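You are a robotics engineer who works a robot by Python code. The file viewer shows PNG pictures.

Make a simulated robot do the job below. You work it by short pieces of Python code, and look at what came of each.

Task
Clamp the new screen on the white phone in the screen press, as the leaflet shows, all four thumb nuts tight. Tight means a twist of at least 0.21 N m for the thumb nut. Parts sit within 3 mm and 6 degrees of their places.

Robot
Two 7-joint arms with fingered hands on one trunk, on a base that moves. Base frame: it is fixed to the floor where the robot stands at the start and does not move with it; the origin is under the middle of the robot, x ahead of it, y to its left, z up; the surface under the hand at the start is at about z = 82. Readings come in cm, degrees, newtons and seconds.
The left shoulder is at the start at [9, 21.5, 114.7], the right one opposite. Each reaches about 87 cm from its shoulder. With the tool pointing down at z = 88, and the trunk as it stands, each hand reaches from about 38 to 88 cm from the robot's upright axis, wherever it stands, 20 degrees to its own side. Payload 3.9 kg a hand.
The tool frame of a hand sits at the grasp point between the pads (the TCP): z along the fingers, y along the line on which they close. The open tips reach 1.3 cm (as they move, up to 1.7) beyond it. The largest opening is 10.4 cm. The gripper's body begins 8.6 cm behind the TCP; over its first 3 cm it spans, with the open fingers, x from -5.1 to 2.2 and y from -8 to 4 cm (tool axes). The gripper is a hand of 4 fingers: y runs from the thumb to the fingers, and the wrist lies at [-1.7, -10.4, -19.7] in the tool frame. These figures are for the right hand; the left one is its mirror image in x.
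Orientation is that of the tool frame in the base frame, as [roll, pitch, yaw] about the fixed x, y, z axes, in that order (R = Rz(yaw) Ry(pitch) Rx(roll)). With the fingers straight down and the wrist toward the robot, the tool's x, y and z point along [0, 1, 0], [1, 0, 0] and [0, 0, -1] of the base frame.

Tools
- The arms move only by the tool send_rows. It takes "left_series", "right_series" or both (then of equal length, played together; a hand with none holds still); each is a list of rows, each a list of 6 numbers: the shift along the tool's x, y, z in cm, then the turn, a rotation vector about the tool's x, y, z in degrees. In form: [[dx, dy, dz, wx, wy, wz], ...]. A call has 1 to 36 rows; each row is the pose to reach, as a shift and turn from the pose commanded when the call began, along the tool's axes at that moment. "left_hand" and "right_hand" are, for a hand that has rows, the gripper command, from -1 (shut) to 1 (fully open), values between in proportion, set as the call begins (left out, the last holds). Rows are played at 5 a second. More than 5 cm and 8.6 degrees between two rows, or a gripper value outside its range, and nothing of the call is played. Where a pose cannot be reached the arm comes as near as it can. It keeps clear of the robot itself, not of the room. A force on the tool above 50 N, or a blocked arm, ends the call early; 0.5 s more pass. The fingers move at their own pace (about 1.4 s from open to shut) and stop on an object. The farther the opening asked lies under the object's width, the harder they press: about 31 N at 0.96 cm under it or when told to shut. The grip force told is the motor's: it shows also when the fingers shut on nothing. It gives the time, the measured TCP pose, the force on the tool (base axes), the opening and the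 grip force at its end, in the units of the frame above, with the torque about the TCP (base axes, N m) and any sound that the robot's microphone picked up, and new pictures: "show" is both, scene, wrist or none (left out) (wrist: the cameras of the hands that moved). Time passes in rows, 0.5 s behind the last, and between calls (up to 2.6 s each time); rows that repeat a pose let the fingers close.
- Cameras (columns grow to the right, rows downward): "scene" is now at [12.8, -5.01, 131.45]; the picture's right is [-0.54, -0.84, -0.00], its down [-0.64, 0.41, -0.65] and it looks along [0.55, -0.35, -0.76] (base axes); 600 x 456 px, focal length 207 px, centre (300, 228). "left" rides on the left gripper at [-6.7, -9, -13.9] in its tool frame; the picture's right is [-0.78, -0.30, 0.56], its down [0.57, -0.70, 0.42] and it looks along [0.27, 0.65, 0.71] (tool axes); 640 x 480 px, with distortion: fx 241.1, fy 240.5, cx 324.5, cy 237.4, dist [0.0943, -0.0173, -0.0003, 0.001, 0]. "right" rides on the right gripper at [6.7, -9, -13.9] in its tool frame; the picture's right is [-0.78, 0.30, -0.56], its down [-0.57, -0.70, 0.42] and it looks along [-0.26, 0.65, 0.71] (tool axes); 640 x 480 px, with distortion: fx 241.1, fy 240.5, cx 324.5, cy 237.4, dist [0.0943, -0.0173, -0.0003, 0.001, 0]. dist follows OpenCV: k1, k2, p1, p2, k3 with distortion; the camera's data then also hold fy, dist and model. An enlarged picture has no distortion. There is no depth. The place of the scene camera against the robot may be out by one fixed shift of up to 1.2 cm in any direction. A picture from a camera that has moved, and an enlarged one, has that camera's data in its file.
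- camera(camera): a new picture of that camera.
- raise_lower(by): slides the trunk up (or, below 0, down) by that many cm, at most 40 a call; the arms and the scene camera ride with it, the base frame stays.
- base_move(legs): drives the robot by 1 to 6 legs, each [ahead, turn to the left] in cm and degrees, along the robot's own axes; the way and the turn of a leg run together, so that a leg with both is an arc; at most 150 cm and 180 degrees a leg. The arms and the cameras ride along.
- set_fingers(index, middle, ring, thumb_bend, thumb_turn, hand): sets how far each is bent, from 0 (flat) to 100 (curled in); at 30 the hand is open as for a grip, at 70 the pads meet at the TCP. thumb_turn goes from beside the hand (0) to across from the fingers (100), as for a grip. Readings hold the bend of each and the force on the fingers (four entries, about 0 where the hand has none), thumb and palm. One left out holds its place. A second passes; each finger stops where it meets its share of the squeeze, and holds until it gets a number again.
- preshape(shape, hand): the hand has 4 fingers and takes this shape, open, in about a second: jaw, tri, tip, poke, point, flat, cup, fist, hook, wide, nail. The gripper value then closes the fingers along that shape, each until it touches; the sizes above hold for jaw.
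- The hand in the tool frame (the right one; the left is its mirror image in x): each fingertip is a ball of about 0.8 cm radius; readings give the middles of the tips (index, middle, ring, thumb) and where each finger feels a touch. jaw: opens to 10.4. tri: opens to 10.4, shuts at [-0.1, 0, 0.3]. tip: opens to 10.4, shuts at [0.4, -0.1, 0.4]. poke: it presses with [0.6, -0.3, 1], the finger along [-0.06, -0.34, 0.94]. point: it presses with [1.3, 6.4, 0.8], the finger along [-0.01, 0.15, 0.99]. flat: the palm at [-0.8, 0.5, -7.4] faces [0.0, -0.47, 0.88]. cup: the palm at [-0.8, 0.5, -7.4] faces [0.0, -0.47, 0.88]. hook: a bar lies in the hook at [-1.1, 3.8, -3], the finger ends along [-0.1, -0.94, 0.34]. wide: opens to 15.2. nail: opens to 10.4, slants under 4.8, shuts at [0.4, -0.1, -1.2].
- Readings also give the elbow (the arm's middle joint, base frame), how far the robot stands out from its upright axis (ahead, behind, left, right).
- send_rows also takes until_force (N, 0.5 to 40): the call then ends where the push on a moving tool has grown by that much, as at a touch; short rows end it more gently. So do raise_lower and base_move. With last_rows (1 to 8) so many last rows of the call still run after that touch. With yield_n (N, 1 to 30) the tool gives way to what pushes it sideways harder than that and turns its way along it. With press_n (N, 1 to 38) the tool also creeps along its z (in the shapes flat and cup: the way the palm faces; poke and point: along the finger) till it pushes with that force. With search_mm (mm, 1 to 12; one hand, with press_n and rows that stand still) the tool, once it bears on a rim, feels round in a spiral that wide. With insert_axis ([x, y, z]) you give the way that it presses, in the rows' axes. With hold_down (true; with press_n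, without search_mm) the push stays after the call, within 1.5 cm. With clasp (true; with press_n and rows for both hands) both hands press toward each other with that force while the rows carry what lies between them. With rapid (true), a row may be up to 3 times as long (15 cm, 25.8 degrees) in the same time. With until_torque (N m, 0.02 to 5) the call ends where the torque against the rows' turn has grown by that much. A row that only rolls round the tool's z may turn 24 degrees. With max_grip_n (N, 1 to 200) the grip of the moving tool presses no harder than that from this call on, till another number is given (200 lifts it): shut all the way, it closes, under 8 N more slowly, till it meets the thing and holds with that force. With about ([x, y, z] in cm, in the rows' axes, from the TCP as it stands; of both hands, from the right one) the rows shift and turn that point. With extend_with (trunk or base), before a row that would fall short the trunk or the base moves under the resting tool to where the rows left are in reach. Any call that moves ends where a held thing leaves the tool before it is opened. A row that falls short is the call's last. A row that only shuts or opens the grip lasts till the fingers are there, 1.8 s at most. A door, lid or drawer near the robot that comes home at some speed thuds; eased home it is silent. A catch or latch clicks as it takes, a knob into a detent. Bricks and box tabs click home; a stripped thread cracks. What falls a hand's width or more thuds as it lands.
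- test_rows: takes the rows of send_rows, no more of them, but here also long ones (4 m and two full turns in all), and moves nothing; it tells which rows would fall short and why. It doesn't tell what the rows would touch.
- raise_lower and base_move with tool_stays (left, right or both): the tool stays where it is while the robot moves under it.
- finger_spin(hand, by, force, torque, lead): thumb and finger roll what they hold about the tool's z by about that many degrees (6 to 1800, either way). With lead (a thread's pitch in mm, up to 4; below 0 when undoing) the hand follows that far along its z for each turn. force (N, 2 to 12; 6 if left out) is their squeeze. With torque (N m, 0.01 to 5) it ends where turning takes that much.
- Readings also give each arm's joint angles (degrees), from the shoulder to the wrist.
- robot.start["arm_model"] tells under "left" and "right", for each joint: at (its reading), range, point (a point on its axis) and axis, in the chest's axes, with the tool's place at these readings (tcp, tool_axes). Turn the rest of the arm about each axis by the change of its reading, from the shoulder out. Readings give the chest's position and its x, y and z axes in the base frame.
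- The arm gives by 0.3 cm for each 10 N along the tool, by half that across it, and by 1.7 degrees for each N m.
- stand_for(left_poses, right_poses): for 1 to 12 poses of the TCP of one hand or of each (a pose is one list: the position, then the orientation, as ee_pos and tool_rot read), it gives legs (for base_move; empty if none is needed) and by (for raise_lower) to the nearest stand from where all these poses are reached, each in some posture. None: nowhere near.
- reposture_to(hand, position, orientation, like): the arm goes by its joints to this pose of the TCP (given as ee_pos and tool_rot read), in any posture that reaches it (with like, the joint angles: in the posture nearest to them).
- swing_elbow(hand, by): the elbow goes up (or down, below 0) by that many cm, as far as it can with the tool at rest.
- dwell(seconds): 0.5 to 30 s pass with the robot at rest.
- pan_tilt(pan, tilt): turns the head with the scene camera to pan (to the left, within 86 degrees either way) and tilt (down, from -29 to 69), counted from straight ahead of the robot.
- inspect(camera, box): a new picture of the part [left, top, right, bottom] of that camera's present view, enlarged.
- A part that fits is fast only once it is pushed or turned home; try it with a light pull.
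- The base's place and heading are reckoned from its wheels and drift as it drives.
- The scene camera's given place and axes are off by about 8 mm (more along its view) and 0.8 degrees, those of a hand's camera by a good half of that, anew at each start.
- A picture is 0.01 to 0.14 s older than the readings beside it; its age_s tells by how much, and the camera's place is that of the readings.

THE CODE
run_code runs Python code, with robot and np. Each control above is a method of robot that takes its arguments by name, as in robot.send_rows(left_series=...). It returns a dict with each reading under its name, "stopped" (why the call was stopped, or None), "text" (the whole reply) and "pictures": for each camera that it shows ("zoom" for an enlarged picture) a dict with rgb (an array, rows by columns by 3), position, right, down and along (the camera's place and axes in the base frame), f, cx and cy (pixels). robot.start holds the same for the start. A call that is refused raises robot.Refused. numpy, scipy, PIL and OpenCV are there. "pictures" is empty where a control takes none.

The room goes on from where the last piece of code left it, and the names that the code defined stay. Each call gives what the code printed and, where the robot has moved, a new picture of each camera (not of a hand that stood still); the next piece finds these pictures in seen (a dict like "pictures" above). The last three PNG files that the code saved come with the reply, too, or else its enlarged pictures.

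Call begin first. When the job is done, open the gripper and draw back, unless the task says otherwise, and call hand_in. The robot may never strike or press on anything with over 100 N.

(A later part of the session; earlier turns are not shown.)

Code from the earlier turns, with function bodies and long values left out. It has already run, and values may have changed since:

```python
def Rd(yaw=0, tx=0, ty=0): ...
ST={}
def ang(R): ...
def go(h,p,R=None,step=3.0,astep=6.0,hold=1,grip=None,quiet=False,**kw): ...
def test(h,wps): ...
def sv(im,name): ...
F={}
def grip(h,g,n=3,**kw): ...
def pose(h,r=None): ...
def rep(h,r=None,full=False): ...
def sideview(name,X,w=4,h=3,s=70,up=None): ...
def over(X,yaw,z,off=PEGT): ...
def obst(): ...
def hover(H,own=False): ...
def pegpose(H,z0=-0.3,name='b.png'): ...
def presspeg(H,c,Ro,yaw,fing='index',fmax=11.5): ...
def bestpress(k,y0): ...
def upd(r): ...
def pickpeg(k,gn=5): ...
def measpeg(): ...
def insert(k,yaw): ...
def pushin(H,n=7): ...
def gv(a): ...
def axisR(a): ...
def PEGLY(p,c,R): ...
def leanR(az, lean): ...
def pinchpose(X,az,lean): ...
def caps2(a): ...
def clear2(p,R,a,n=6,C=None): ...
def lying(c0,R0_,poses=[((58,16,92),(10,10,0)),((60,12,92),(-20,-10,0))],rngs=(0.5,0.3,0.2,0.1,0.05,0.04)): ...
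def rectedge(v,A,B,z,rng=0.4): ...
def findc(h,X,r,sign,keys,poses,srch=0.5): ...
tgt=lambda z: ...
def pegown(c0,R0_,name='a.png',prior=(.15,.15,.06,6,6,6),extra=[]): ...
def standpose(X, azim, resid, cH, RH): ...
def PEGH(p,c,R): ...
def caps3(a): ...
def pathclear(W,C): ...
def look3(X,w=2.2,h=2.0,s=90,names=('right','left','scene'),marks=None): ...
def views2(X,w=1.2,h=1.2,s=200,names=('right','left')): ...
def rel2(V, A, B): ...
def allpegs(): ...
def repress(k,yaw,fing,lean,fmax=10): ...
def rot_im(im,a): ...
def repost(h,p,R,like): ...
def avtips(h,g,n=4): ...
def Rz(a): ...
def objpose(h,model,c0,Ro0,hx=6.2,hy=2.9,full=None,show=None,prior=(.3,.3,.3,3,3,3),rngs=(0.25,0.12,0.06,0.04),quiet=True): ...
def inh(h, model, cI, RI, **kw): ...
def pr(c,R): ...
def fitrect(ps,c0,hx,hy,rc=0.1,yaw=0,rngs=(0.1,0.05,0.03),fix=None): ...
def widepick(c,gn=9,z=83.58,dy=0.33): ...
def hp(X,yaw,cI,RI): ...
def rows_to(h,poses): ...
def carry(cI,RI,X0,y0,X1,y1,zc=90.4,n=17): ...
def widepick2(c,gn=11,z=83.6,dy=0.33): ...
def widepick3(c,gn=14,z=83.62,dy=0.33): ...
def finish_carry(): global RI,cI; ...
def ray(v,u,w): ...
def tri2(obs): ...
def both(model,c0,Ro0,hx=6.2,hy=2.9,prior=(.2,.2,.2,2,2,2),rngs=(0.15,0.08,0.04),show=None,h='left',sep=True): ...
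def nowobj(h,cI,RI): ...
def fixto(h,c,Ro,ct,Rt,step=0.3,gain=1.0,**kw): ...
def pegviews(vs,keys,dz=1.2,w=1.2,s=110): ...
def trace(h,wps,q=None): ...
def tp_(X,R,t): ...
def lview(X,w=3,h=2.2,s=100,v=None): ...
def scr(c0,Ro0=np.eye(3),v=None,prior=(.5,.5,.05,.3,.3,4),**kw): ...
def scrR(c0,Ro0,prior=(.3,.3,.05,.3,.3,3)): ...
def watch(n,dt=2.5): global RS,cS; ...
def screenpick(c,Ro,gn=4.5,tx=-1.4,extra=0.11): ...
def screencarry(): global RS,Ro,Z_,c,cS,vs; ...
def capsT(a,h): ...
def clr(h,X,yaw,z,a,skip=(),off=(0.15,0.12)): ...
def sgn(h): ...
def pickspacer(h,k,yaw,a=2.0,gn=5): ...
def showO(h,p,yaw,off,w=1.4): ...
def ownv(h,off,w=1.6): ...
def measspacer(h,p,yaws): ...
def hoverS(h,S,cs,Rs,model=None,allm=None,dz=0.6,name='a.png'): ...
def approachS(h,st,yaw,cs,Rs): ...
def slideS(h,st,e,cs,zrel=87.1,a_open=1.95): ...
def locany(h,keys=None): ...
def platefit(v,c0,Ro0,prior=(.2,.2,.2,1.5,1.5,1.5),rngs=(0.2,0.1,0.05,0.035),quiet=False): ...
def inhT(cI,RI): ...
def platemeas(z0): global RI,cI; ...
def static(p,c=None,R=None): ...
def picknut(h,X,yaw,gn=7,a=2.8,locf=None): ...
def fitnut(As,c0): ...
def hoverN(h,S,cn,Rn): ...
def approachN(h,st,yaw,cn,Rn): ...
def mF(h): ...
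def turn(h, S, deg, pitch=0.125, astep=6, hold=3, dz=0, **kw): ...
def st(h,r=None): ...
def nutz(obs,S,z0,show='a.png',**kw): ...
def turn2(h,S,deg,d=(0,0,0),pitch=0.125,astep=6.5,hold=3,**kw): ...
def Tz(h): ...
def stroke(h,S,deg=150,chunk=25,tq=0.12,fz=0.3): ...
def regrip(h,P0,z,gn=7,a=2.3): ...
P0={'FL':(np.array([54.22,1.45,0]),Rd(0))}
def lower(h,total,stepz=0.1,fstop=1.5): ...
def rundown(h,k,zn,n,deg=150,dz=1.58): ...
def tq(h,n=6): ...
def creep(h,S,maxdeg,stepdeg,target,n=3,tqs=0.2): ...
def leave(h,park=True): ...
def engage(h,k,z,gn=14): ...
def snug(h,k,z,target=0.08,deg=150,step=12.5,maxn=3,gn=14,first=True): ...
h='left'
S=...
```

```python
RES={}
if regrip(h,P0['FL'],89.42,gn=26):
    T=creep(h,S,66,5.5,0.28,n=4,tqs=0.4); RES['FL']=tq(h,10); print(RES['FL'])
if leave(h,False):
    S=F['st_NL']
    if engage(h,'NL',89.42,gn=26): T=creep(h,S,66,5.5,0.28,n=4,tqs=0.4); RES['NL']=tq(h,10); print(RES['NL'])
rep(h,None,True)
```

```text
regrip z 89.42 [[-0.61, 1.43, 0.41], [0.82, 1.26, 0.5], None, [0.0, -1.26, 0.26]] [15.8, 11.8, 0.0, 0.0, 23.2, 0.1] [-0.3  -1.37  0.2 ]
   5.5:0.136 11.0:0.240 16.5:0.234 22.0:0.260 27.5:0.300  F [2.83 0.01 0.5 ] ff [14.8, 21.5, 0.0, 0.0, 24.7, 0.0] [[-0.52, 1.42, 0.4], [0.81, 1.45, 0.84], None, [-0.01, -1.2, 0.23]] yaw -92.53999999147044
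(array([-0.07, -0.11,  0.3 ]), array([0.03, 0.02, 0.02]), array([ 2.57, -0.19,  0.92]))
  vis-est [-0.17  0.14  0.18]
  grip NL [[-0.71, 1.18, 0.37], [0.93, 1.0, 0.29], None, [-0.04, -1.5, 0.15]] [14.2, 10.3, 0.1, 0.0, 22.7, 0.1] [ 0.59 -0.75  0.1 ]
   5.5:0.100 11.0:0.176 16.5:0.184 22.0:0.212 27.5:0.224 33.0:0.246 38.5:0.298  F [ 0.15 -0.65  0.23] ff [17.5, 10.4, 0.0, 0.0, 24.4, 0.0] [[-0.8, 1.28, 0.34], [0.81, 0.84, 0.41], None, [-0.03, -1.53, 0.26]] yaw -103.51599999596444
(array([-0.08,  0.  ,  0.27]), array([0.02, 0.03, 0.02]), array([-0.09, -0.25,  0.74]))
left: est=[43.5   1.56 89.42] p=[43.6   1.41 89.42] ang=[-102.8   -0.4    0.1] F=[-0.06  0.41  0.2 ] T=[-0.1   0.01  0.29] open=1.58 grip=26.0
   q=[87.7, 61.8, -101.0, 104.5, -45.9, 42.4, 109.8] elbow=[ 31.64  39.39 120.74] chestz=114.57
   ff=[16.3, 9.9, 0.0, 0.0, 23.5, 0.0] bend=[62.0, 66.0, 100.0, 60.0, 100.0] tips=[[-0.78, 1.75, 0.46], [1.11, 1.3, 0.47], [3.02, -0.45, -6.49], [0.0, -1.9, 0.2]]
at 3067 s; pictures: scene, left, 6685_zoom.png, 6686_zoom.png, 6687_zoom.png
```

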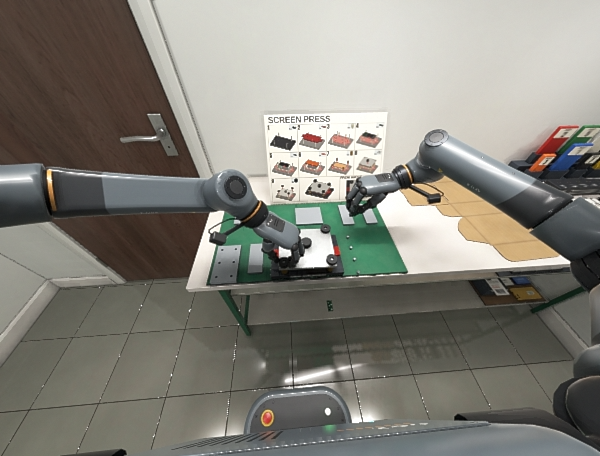

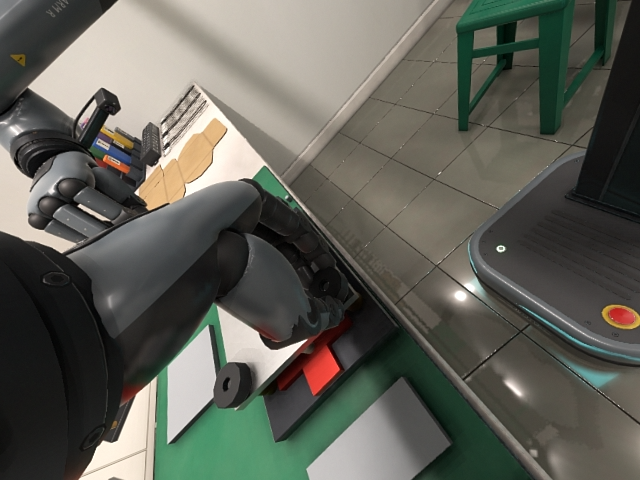

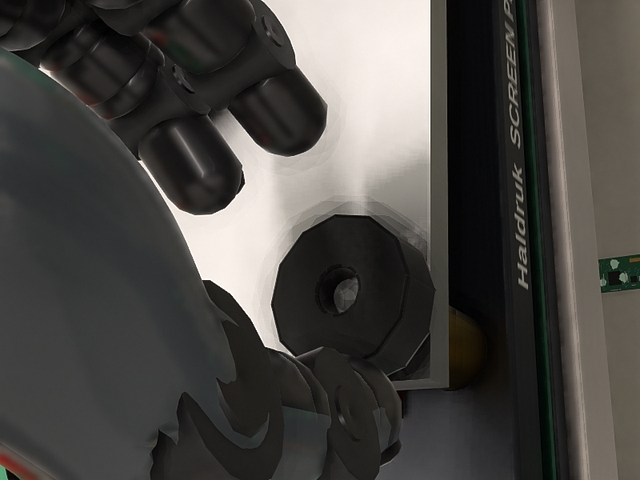

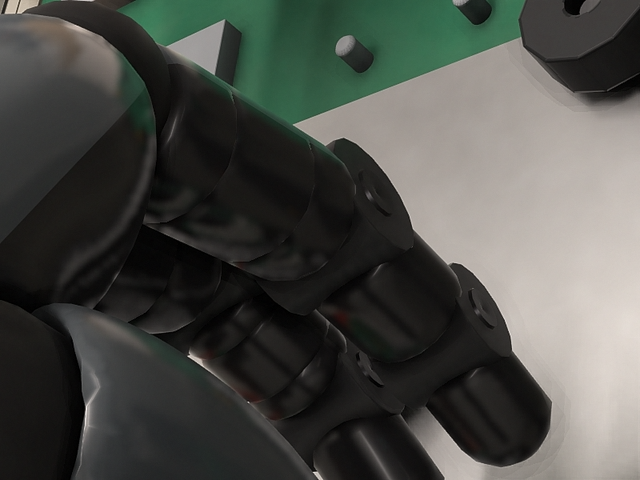

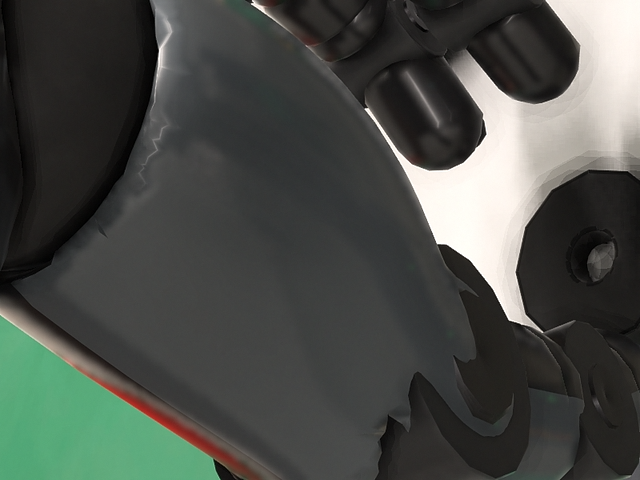

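```python
def creep2(h,S,maxdeg,stepdeg,target,n=5,tqs=0.4):
    done=0
    while done<maxdeg-1e-6:
        f=mF(h); d=np.clip(np.r_[0.01*f[:2],0.015*(f[2]+0.3)],-0.05,0.05)
        r=turn2(h,S,stepdeg,d,astep=3,hold=2,until_torque=tqs); done+=stepdeg
        hd=r.get('heard'); T,sd,Fm=tq(h,n)
        print('  ',done,'T',T.round(3),'F',Fm.round(1),ST[h+'_finger forces'],[t and t[2] for t in ST.get(h+'_touch')],hd or '',r['stopped'] or '')
        if r['stopped'] or T[2]>target or np.linalg.norm(Fm)>9: break
    return T[2]
T=creep2(h,S,8,4,0.285)
if leave(h,False):
    S=F['st_FL']
    if engage(h,'FL',89.52,gn=25): T=creep2(h,S,44,4,0.285); RES['FL']=tq(h,10); print(RES['FL'])
sv(sideview('right',S+[0,0,-0.5],w=3.5,h=2,s=110),'a.png')
```

```text
4 T [-0.05  0.02  0.29] F [-0.1 -0.5  0.5] [16.7, 10.0, 0.1, 0.1, 23.3, 0.0] [0.49, 0.39, None, 0.21]  
  vis-est [ 0.09 -0.04  0.01]
  grip FL [[-0.57, 1.32, 0.35], [0.83, 1.32, 0.35], None, [0.06, -1.36, 0.21]] [11.9, 12.4, 0.0, 0.1, 23.9, 0.0] [-0.79 -0.26  0.02]
   4 T [-0.01  0.01  0.12] F [-0.3  0.   0. ] [13.0, 12.6, 0.1, 0.0, 24.7, 0.0] [0.4, 0.4, None, 0.18]  
   8 T [-0.03 -0.02  0.09] F [ 3.4 -0.3 -0. ] [13.3, 10.2, 0.0, 0.0, 21.1, 0.1] [0.5, 0.31, None, 0.16]  
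   12 T [-0.   -0.01  0.04] F [ 4.7 -0.2 -0. ] [14.2, 9.9, 0.0, 0.0, 21.6, 0.1] [0.41, 0.47, None, 0.2]  
   16 T [-0.03 -0.01  0.17] F [ 3.3 -0.5  0.2] [14.9, 9.9, 0.0, 0.0, 21.0, 0.0] [0.4, 0.45, None, 0.17]  
   20 T [-0.02 -0.03  0.29] F [ 4.1 -0.4 -0. ] [15.8, 9.2, 0.1, 0.0, 21.4, 0.0] [0.38, 0.38, None, 0.14]  
(array([-0.03, -0.02,  0.29]), array([0.01, 0.02, 0.02]), array([ 3.91, -0.25,  0.1 ]))
at 3105 s; pictures: scene, left, a.png
```

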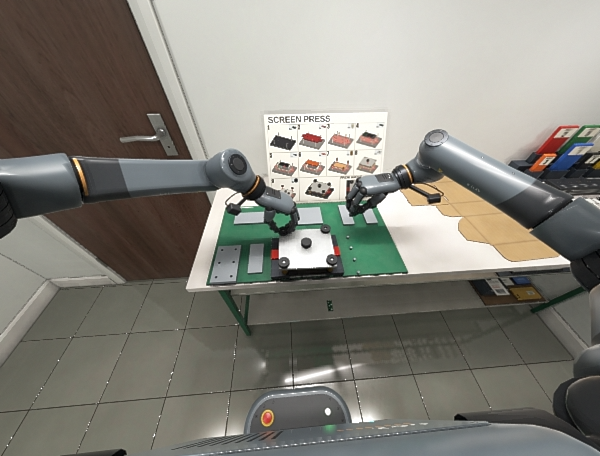

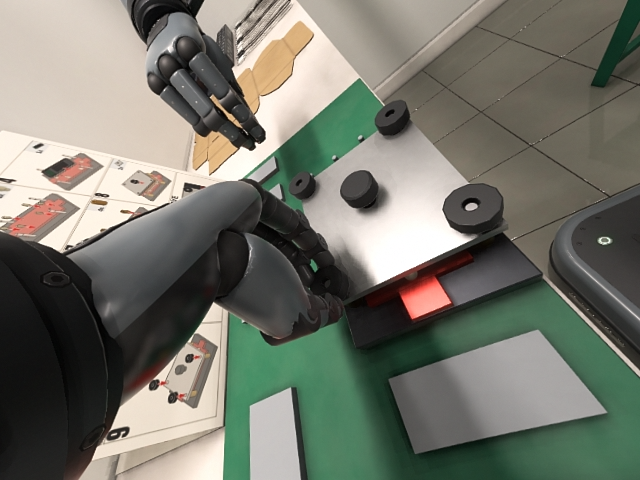

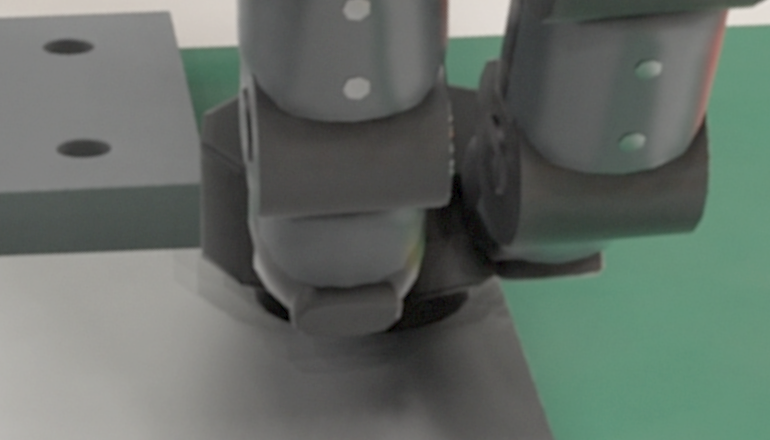

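```python
leave('left'); rep('left',None,True)
h='right'; S=F['st_FR']
for k in('FR','NR'): print(k,test(h,[((51,-15.65,96),Rd(90)),(np.r_[P0[k][0][:2],95],P0[k][1])]+[over(F['st_'+k],y,89.5,(0.17,0.03)) for y in range(150,59,-15)]).split('\n')[0][:200])
if engage(h,'FR',89.48,gn=25): T=creep2(h,S,60,4,0.285); RES['FR']=tq(h,10); print(RES['FR'])
```

```text
left: est=[56.48  9.03 92.98] p=[56.46  9.08 92.96] ang=[-90.12 -24.7    0.1 ] F=[0.15 0.17 0.  ] T=[-0.03 -0.01 -0.01] open=0.01 grip=0.2
   q=[66.1, 65.2, -83.1, 82.4, -18.9, 53.9, 81.9] elbow=[ 28.61  43.34 113.99] chestz=115.05
   ff=[0.0, 0.1, 0.1, 0.0, 0.0, 0.0] bend=[70.0, 71.0, 95.0, 70.0, 100.0] tips=[[-0.7, 0.52, 0.39], [1.12, 0.4, 0.41], [2.95, -0.66, -5.34], [-0.09, -0.91, 0.28]]
FR every row is in reach
NR every row is in reach
  vis-est [-0.07  0.39 -0.17]
  grip FR [[0.65, 1.43, 0.51], [-0.82, 1.45, 0.26], None, [-0.1, -1.34, 0.37]] [14.8, 11.4, 0.1, 0.1, 24.6, 0.0] [-0.71 -0.62  0.  ]
   4 T [-0.    0.04  0.07] F [-1.1 -2.6  0.2] [16.4, 10.5, 0.0, 0.0, 23.1, 0.1] [0.56, 0.34, None, 0.34]  
   8 T [-0.02  0.03  0.2 ] F [-0.8 -0.8  0.1] [18.4, 10.2, 0.1, 0.1, 23.1, 0.1] [0.44, 0.29, None, 0.33]  
   12 T [-0.02  0.02  0.2 ] F [-1.8 -2.7  0.1] [18.4, 9.6, 0.0, 0.0, 22.5, 0.0] [0.6, 0.34, None, 0.29]  
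   16 T [0.01 0.04 0.22] F [-2.5 -0.1  0.1] [18.9, 11.0, 0.0, 0.0, 21.9, 0.0] [0.53, 0.36, None, 0.24]  
   20 T [0.   0.02 0.16] F [-1.3 -0.3  0.2] [18.9, 11.6, 0.1, 0.0, 23.2, 0.0] [0.4, 0.38, None, 0.3]  
   24 T [ 0.   -0.01  0.25] F [-1.8 -0.7 -0.1] [18.9, 12.2, 0.0, 0.1, 23.8, 0.0] [0.32, 0.43, None, 0.31]  
   28 T [0.01 0.02 0.27] F [-2.8 -1.7  0.1] [19.8, 11.2, 0.0, 0.0, 23.9, 0.0] [0.43, 0.35, None, 0.31]  
   32 T [-0.01  0.01  0.27] F [-1.  -0.4  0.1] [18.0, 12.7, 0.0, 0.0, 23.3, 0.0] [0.38, 0.37, None, 0.26]  
   36 T [0.02 0.02 0.3 ] F [-1.3 -0.1  0.3] [19.4, 12.6, 0.0, 0.0, 23.9, 0.0] [0.33, 0.39, None, 0.29]  
(array([0.01, 0.03, 0.29]), array([0.03, 0.02, 0.03]), array([-0.88,  0.17,  0.16]))
at 3159 s; pictures: scene, right, left, 6807_zoom.png, 6808_zoom.png, 6809_zoom.png
```

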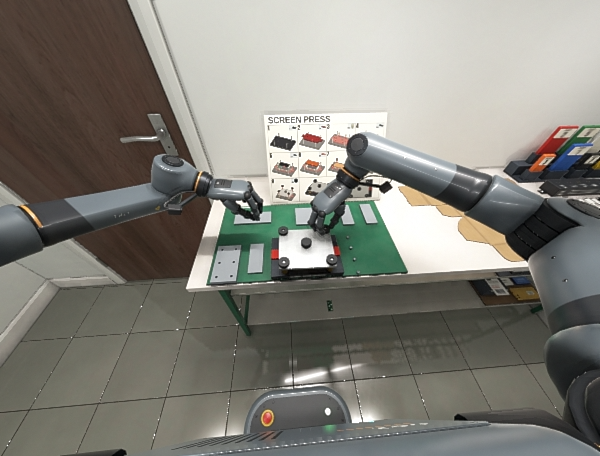

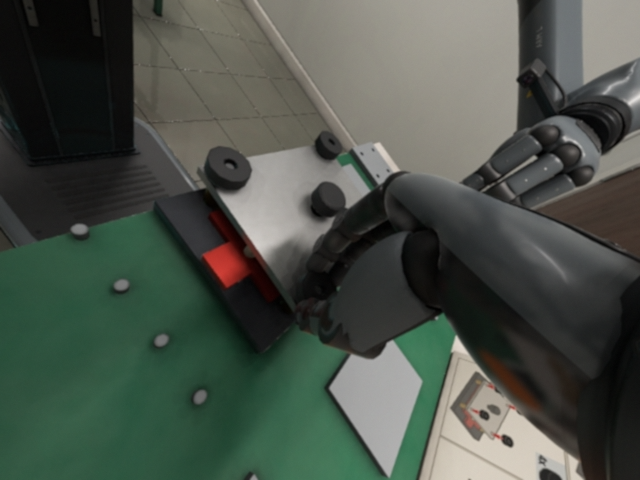

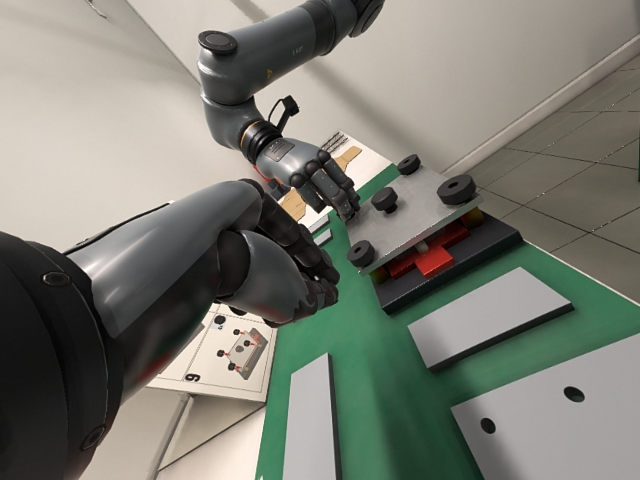

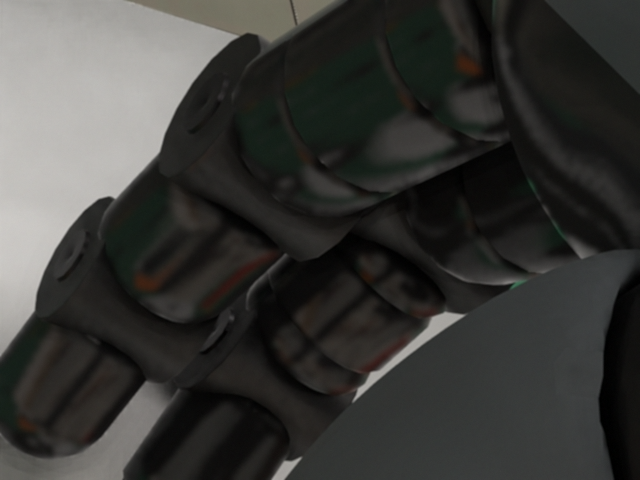

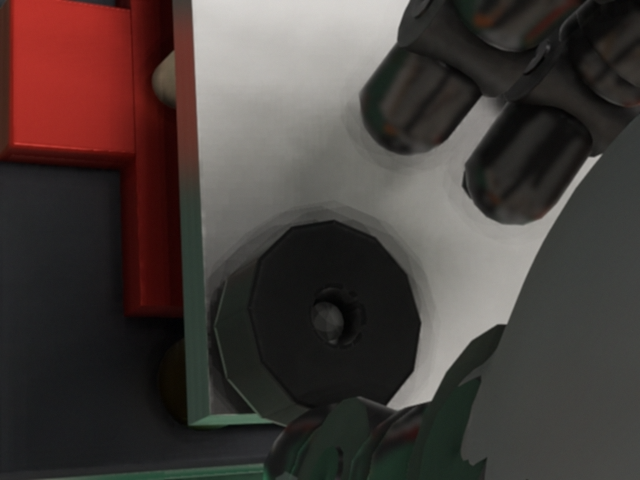

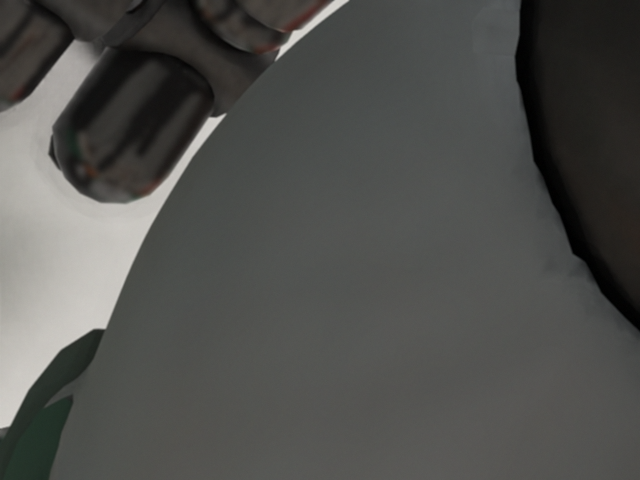

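```python
if leave(h,False):
    S=F['st_NR']
    if engage(h,'NR',89.48,gn=25): T=creep2(h,S,60,4,0.285); RES['NR']=tq(h,10); print(RES['NR'])
sv(sideview('left',S+[0,0,-0.5],w=3.5,h=2,s=110),'a.png')
```

```text
vis-est [-0.2  -0.07  0.05]
  grip NR [[0.72, 1.54, 0.41], [-0.83, 1.2, 0.29], None, [0.15, -1.22, 0.23]] [8.5, 6.7, 0.0, 0.0, 14.6, 0.0] [-0.25  0.35  0.01]
   4 T [-0.01  0.04  0.15] F [0.2 0.2 0.4] [13.2, 9.1, 0.1, 0.0, 22.2, 0.0] [0.49, 0.28, None, 0.23]  
   8 T [-0.01  0.05  0.21] F [-0.5  2.6  0. ] [13.9, 9.0, 0.1, 0.0, 21.6, 0.0] [0.44, 0.28, None, 0.3]  
   12 T [-0.01  0.03  0.23] F [ 1.8 -0.1 -0.1] [13.7, 7.7, 0.0, 0.1, 23.3, 0.1] [0.35, 0.3, None, 0.34]  
   16 T [-0.    0.02  0.24] F [0.  2.7 0.2] [14.6, 9.1, 0.0, 0.0, 22.5, 0.1] [0.42, 0.33, None, 0.21]  
   20 T [0.01 0.03 0.28] F [-0.8  0.  -0.2] [15.5, 7.7, 0.0, 0.1, 22.2, 0.0] [0.39, 0.36, None, 0.36]  
   24 T [ 0.02 -0.01  0.29] F [-0.4  0.4 -0. ] [15.4, 7.7, 0.0, 0.0, 23.1, 0.0] [0.4, 0.36, None, 0.29]  
(array([-0.02, -0.01,  0.24]), array([0.02, 0.02, 0.02]), array([-0.92,  0.03, -0.01]))
at 3197 s; pictures: scene, right, a.png
```

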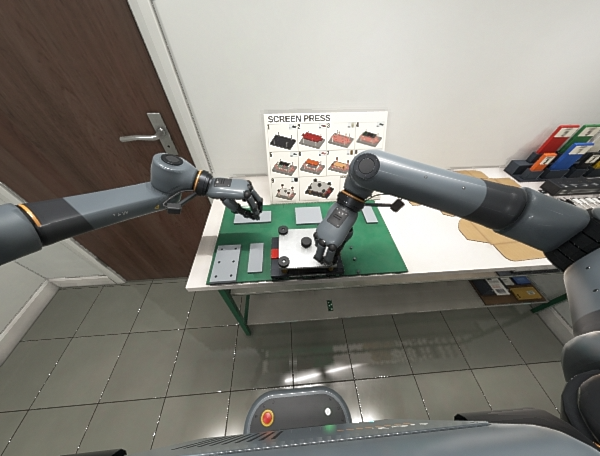

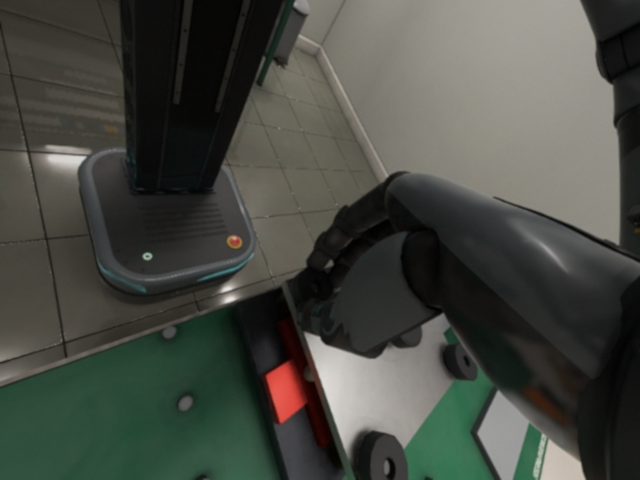

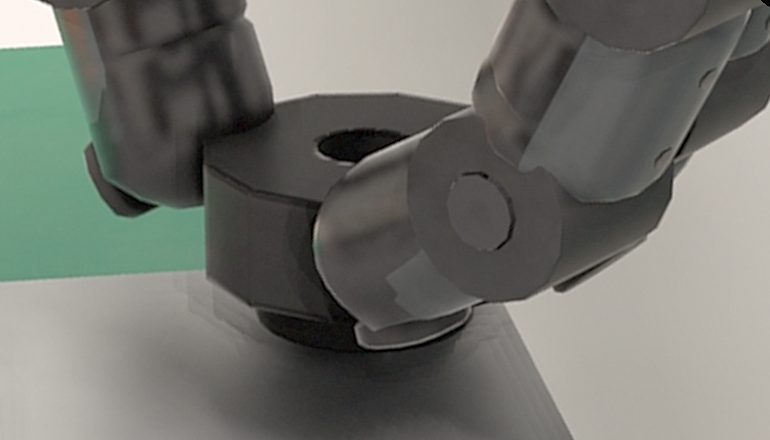

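```python
for i in range(4):
    T=creep2(h,S,4,4,0.5,n=6); RES['NR']=tq(h,8); print(RES['NR'])
    if RES['NR'][0][2]>0.275 or T>0.33: break
```

```text
4 T [-0.02 -0.03  0.31] F [-0.3  0.7  0. ] [15.2, 8.3, 0.1, 0.0, 23.2, 0.0] [0.28, 0.24, None, 0.34]  
(array([-0.01, -0.  ,  0.29]), array([0.01, 0.01, 0.02]), array([-0.06,  0.59,  0.07]))
at 3205 s; pictures: scene, right
```

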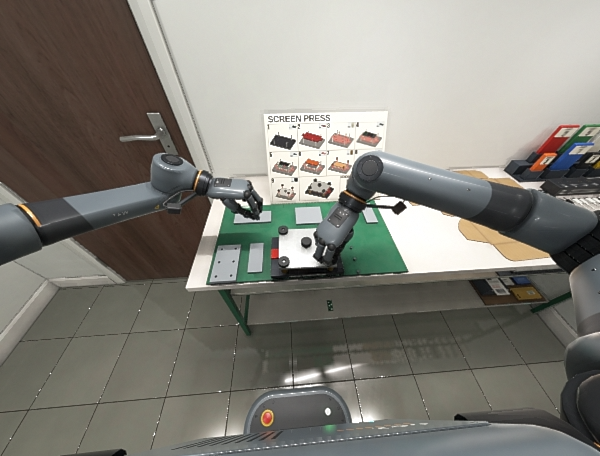

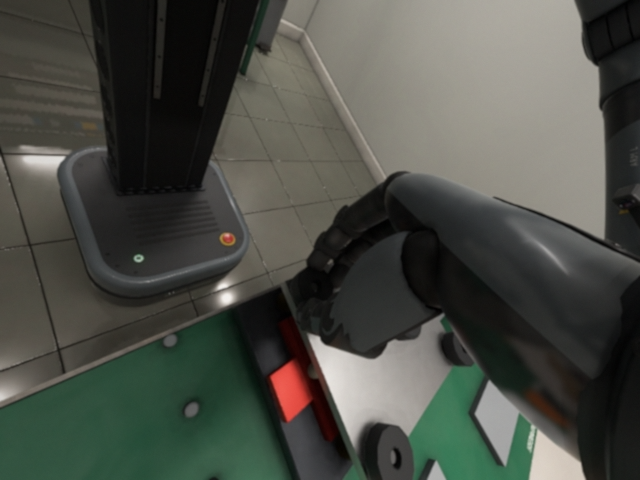

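```python
leave('right')
C=np.array([48.9,-4.65,86.3])
a=sideview('left',C,w=10,h=6.5,s=55); b=sideview('right',C,w=10,h=6.5,s=55)
sv(np.vstack([a,b]),'a.png')
r=robot.inspect(camera='scene',box=[255,205,365,290]); sv(r['pictures']['zoom']['rgb'],'b.png')
for k,o in(('FL','right'),('NL','right'),('FR','left'),('NR','left')): nutz(o,F['st_'+k],87.78,show=None)
```

```text
nut bottom [54.3   1.55 87.8 ] tilt [0.4  0.15]
  nut bottom [43.51  1.56 87.79] tilt [-0.32 -0.12]
  nut bottom [ 54.3  -10.84  87.8 ] tilt [-0.44 -0.08]
  nut bottom [ 43.5  -10.85  87.78] tilt [-0.09  0.03]
at 3213 s; pictures: scene, right, a.png, b.png
```

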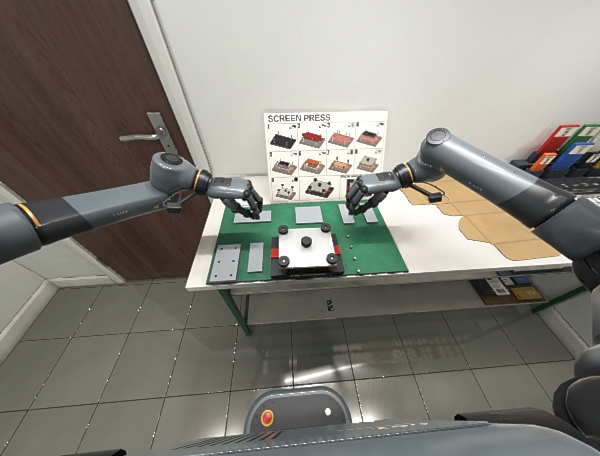

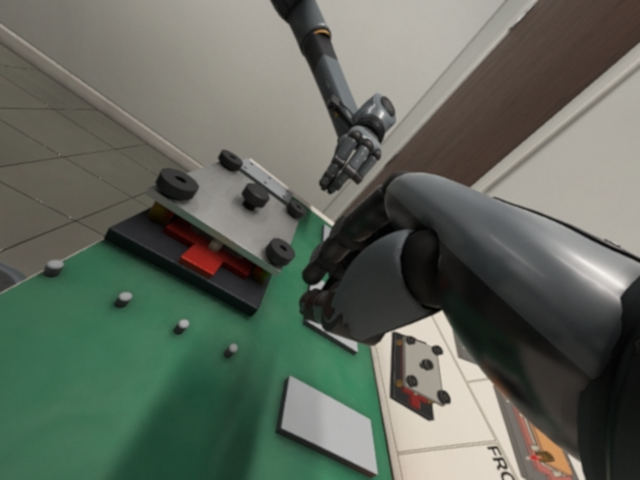

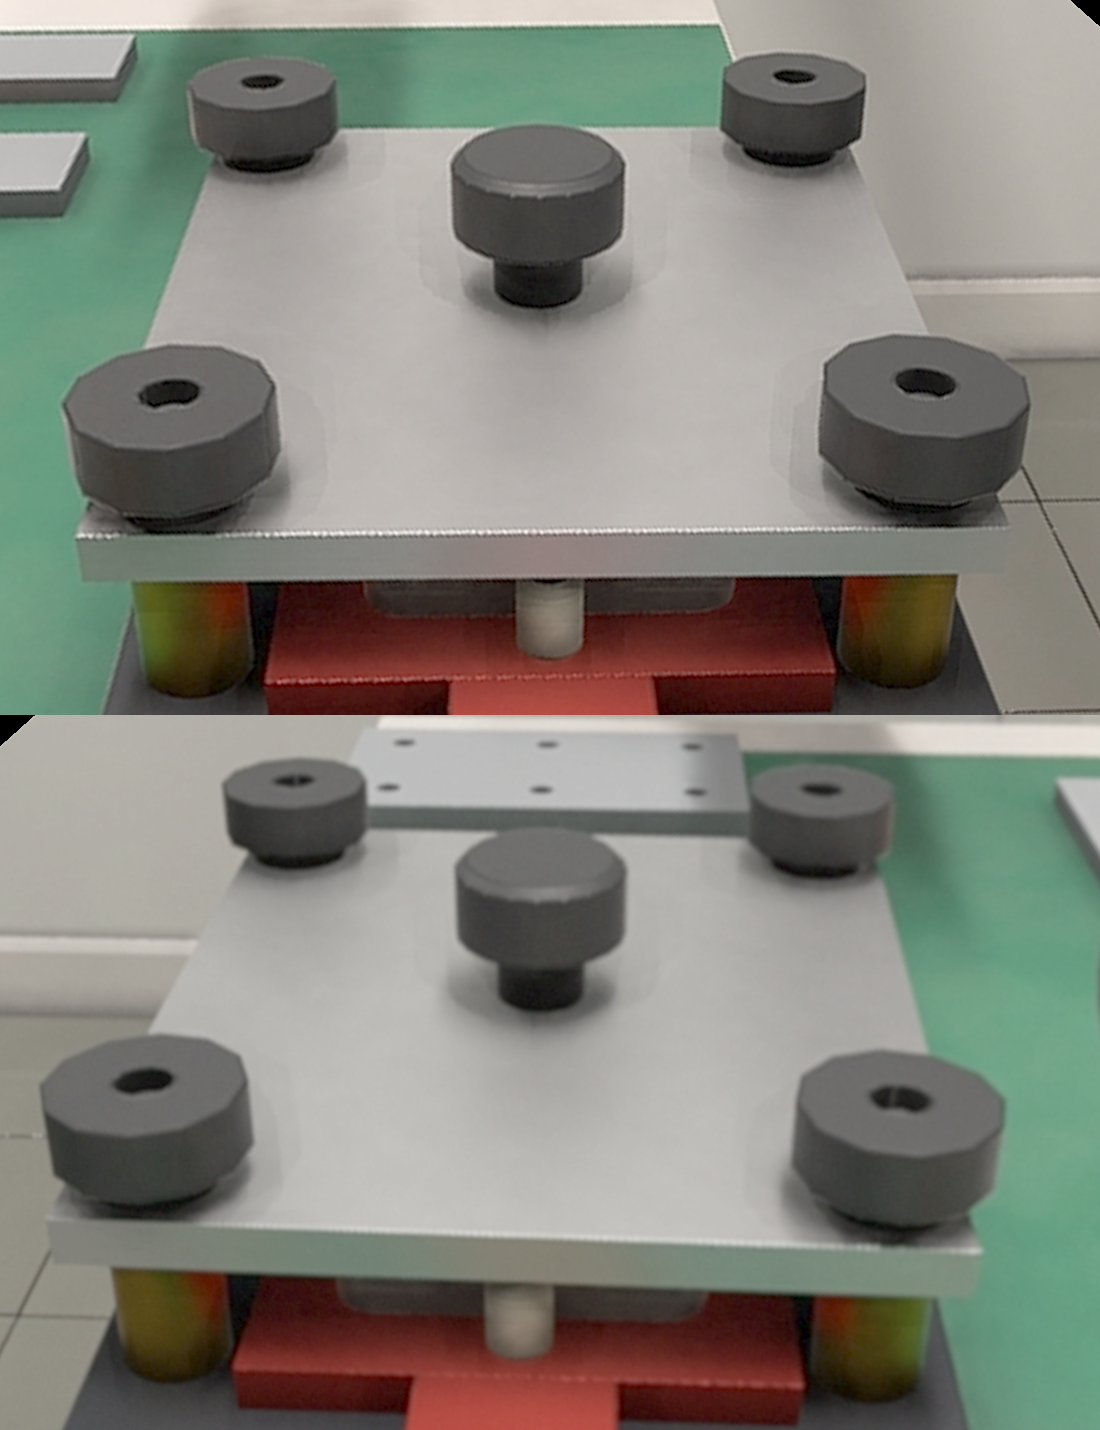

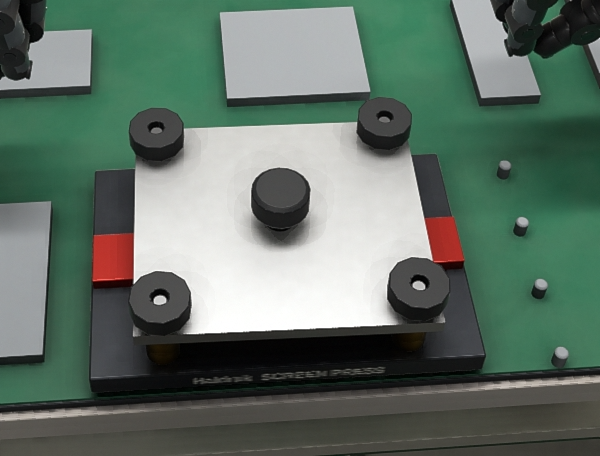

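```python
for hh,p,R in(('left',(52,22,106),Rd(-90,-25,0)),('right',(52,-31,106),Rd(90,-25,0))):
    t=test(hh,[(pose(hh)[0]+[0,0,8],pose(hh)[1]),(np.array(p),R)]); print(t.split('\n')[0][:200])
    if t.startswith('every'):
        go(hh,pose(hh)[0]+[0,0,8],None,quiet=True,until_force=8); go(hh,p,R,until_force=8)
        r=grip(hh,1,8,max_grip_n=200); rep(hh,r)
r=robot.inspect(camera='scene',box=[180,100,440,298]); sv(r['pictures']['zoom']['rgb'],'b.png')
```

```text
every row is in reach
left: est=[ 51.98  22.08 106.03] p=[ 51.95  22.2  106.08] ang=[-90.22 -25.2    0.1 ] F=[ 0.12 -0.82 -0.1 ] T=[0.01 0.03 0.  ] open=0.01 grip=5.2
left: est=[ 51.98  22.08 106.03] p=[ 51.96  22.18 106.08] ang=[-90.22 -25.2    0.1 ] F=[ 0.49 -1.42  0.6 ] T=[ 0.03 -0.01 -0.01] open=9.63 grip=0.1
   left_mean force: [-0.01, 0.02, 0.01] | right_mean force: [0.09, -0.07, 0.0]
every row is in reach
right: est=[ 51.99 -31.02 106.01] p=[ 51.98 -31.05 106.02] ang=[ 90.02 -25.2   -0.1 ] F=[ 0.29 -0.42  0.6 ] T=[ 0.   -0.01  0.  ] open=0.0 grip=5.1
right: est=[ 51.99 -31.02 106.01] p=[ 51.99 -31.02 106.02] ang=[ 90.02 -25.2   -0.1 ] F=[-0.48  0.12  0.  ] T=[0.01 0.01 0.  ] open=9.52 grip=0.0
   left_mean force: [-0.08, 0.08, -0.05] | right_mean force: [-0.08, -0.05, 0.01]
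at 3246 s; pictures: scene, right, left, b.png
```

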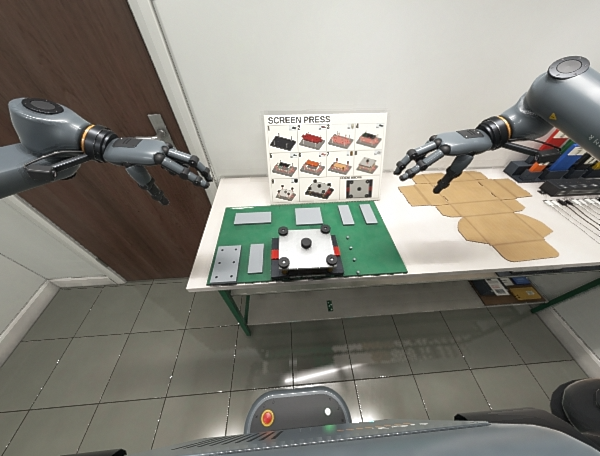

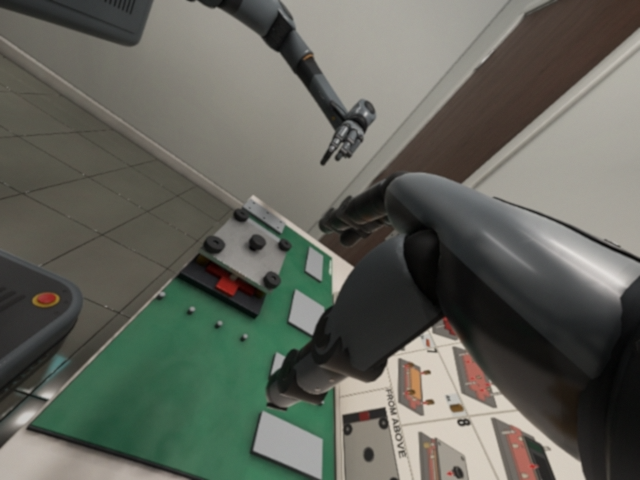

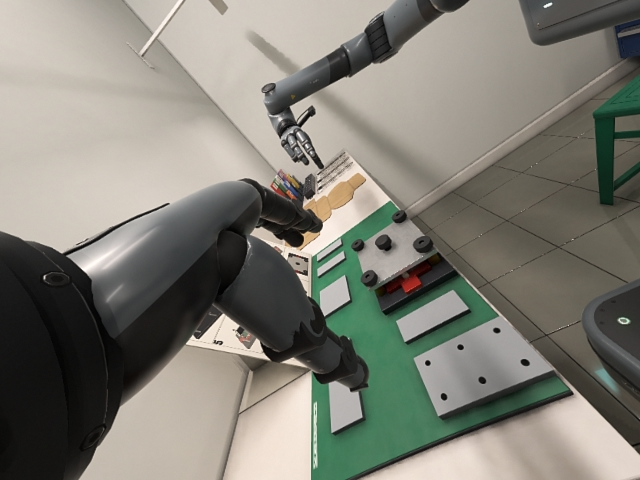

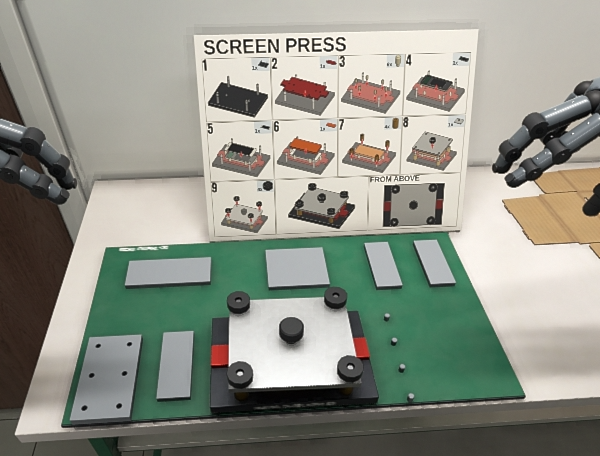

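Request:
hand_in()

```text
Handed in.
```

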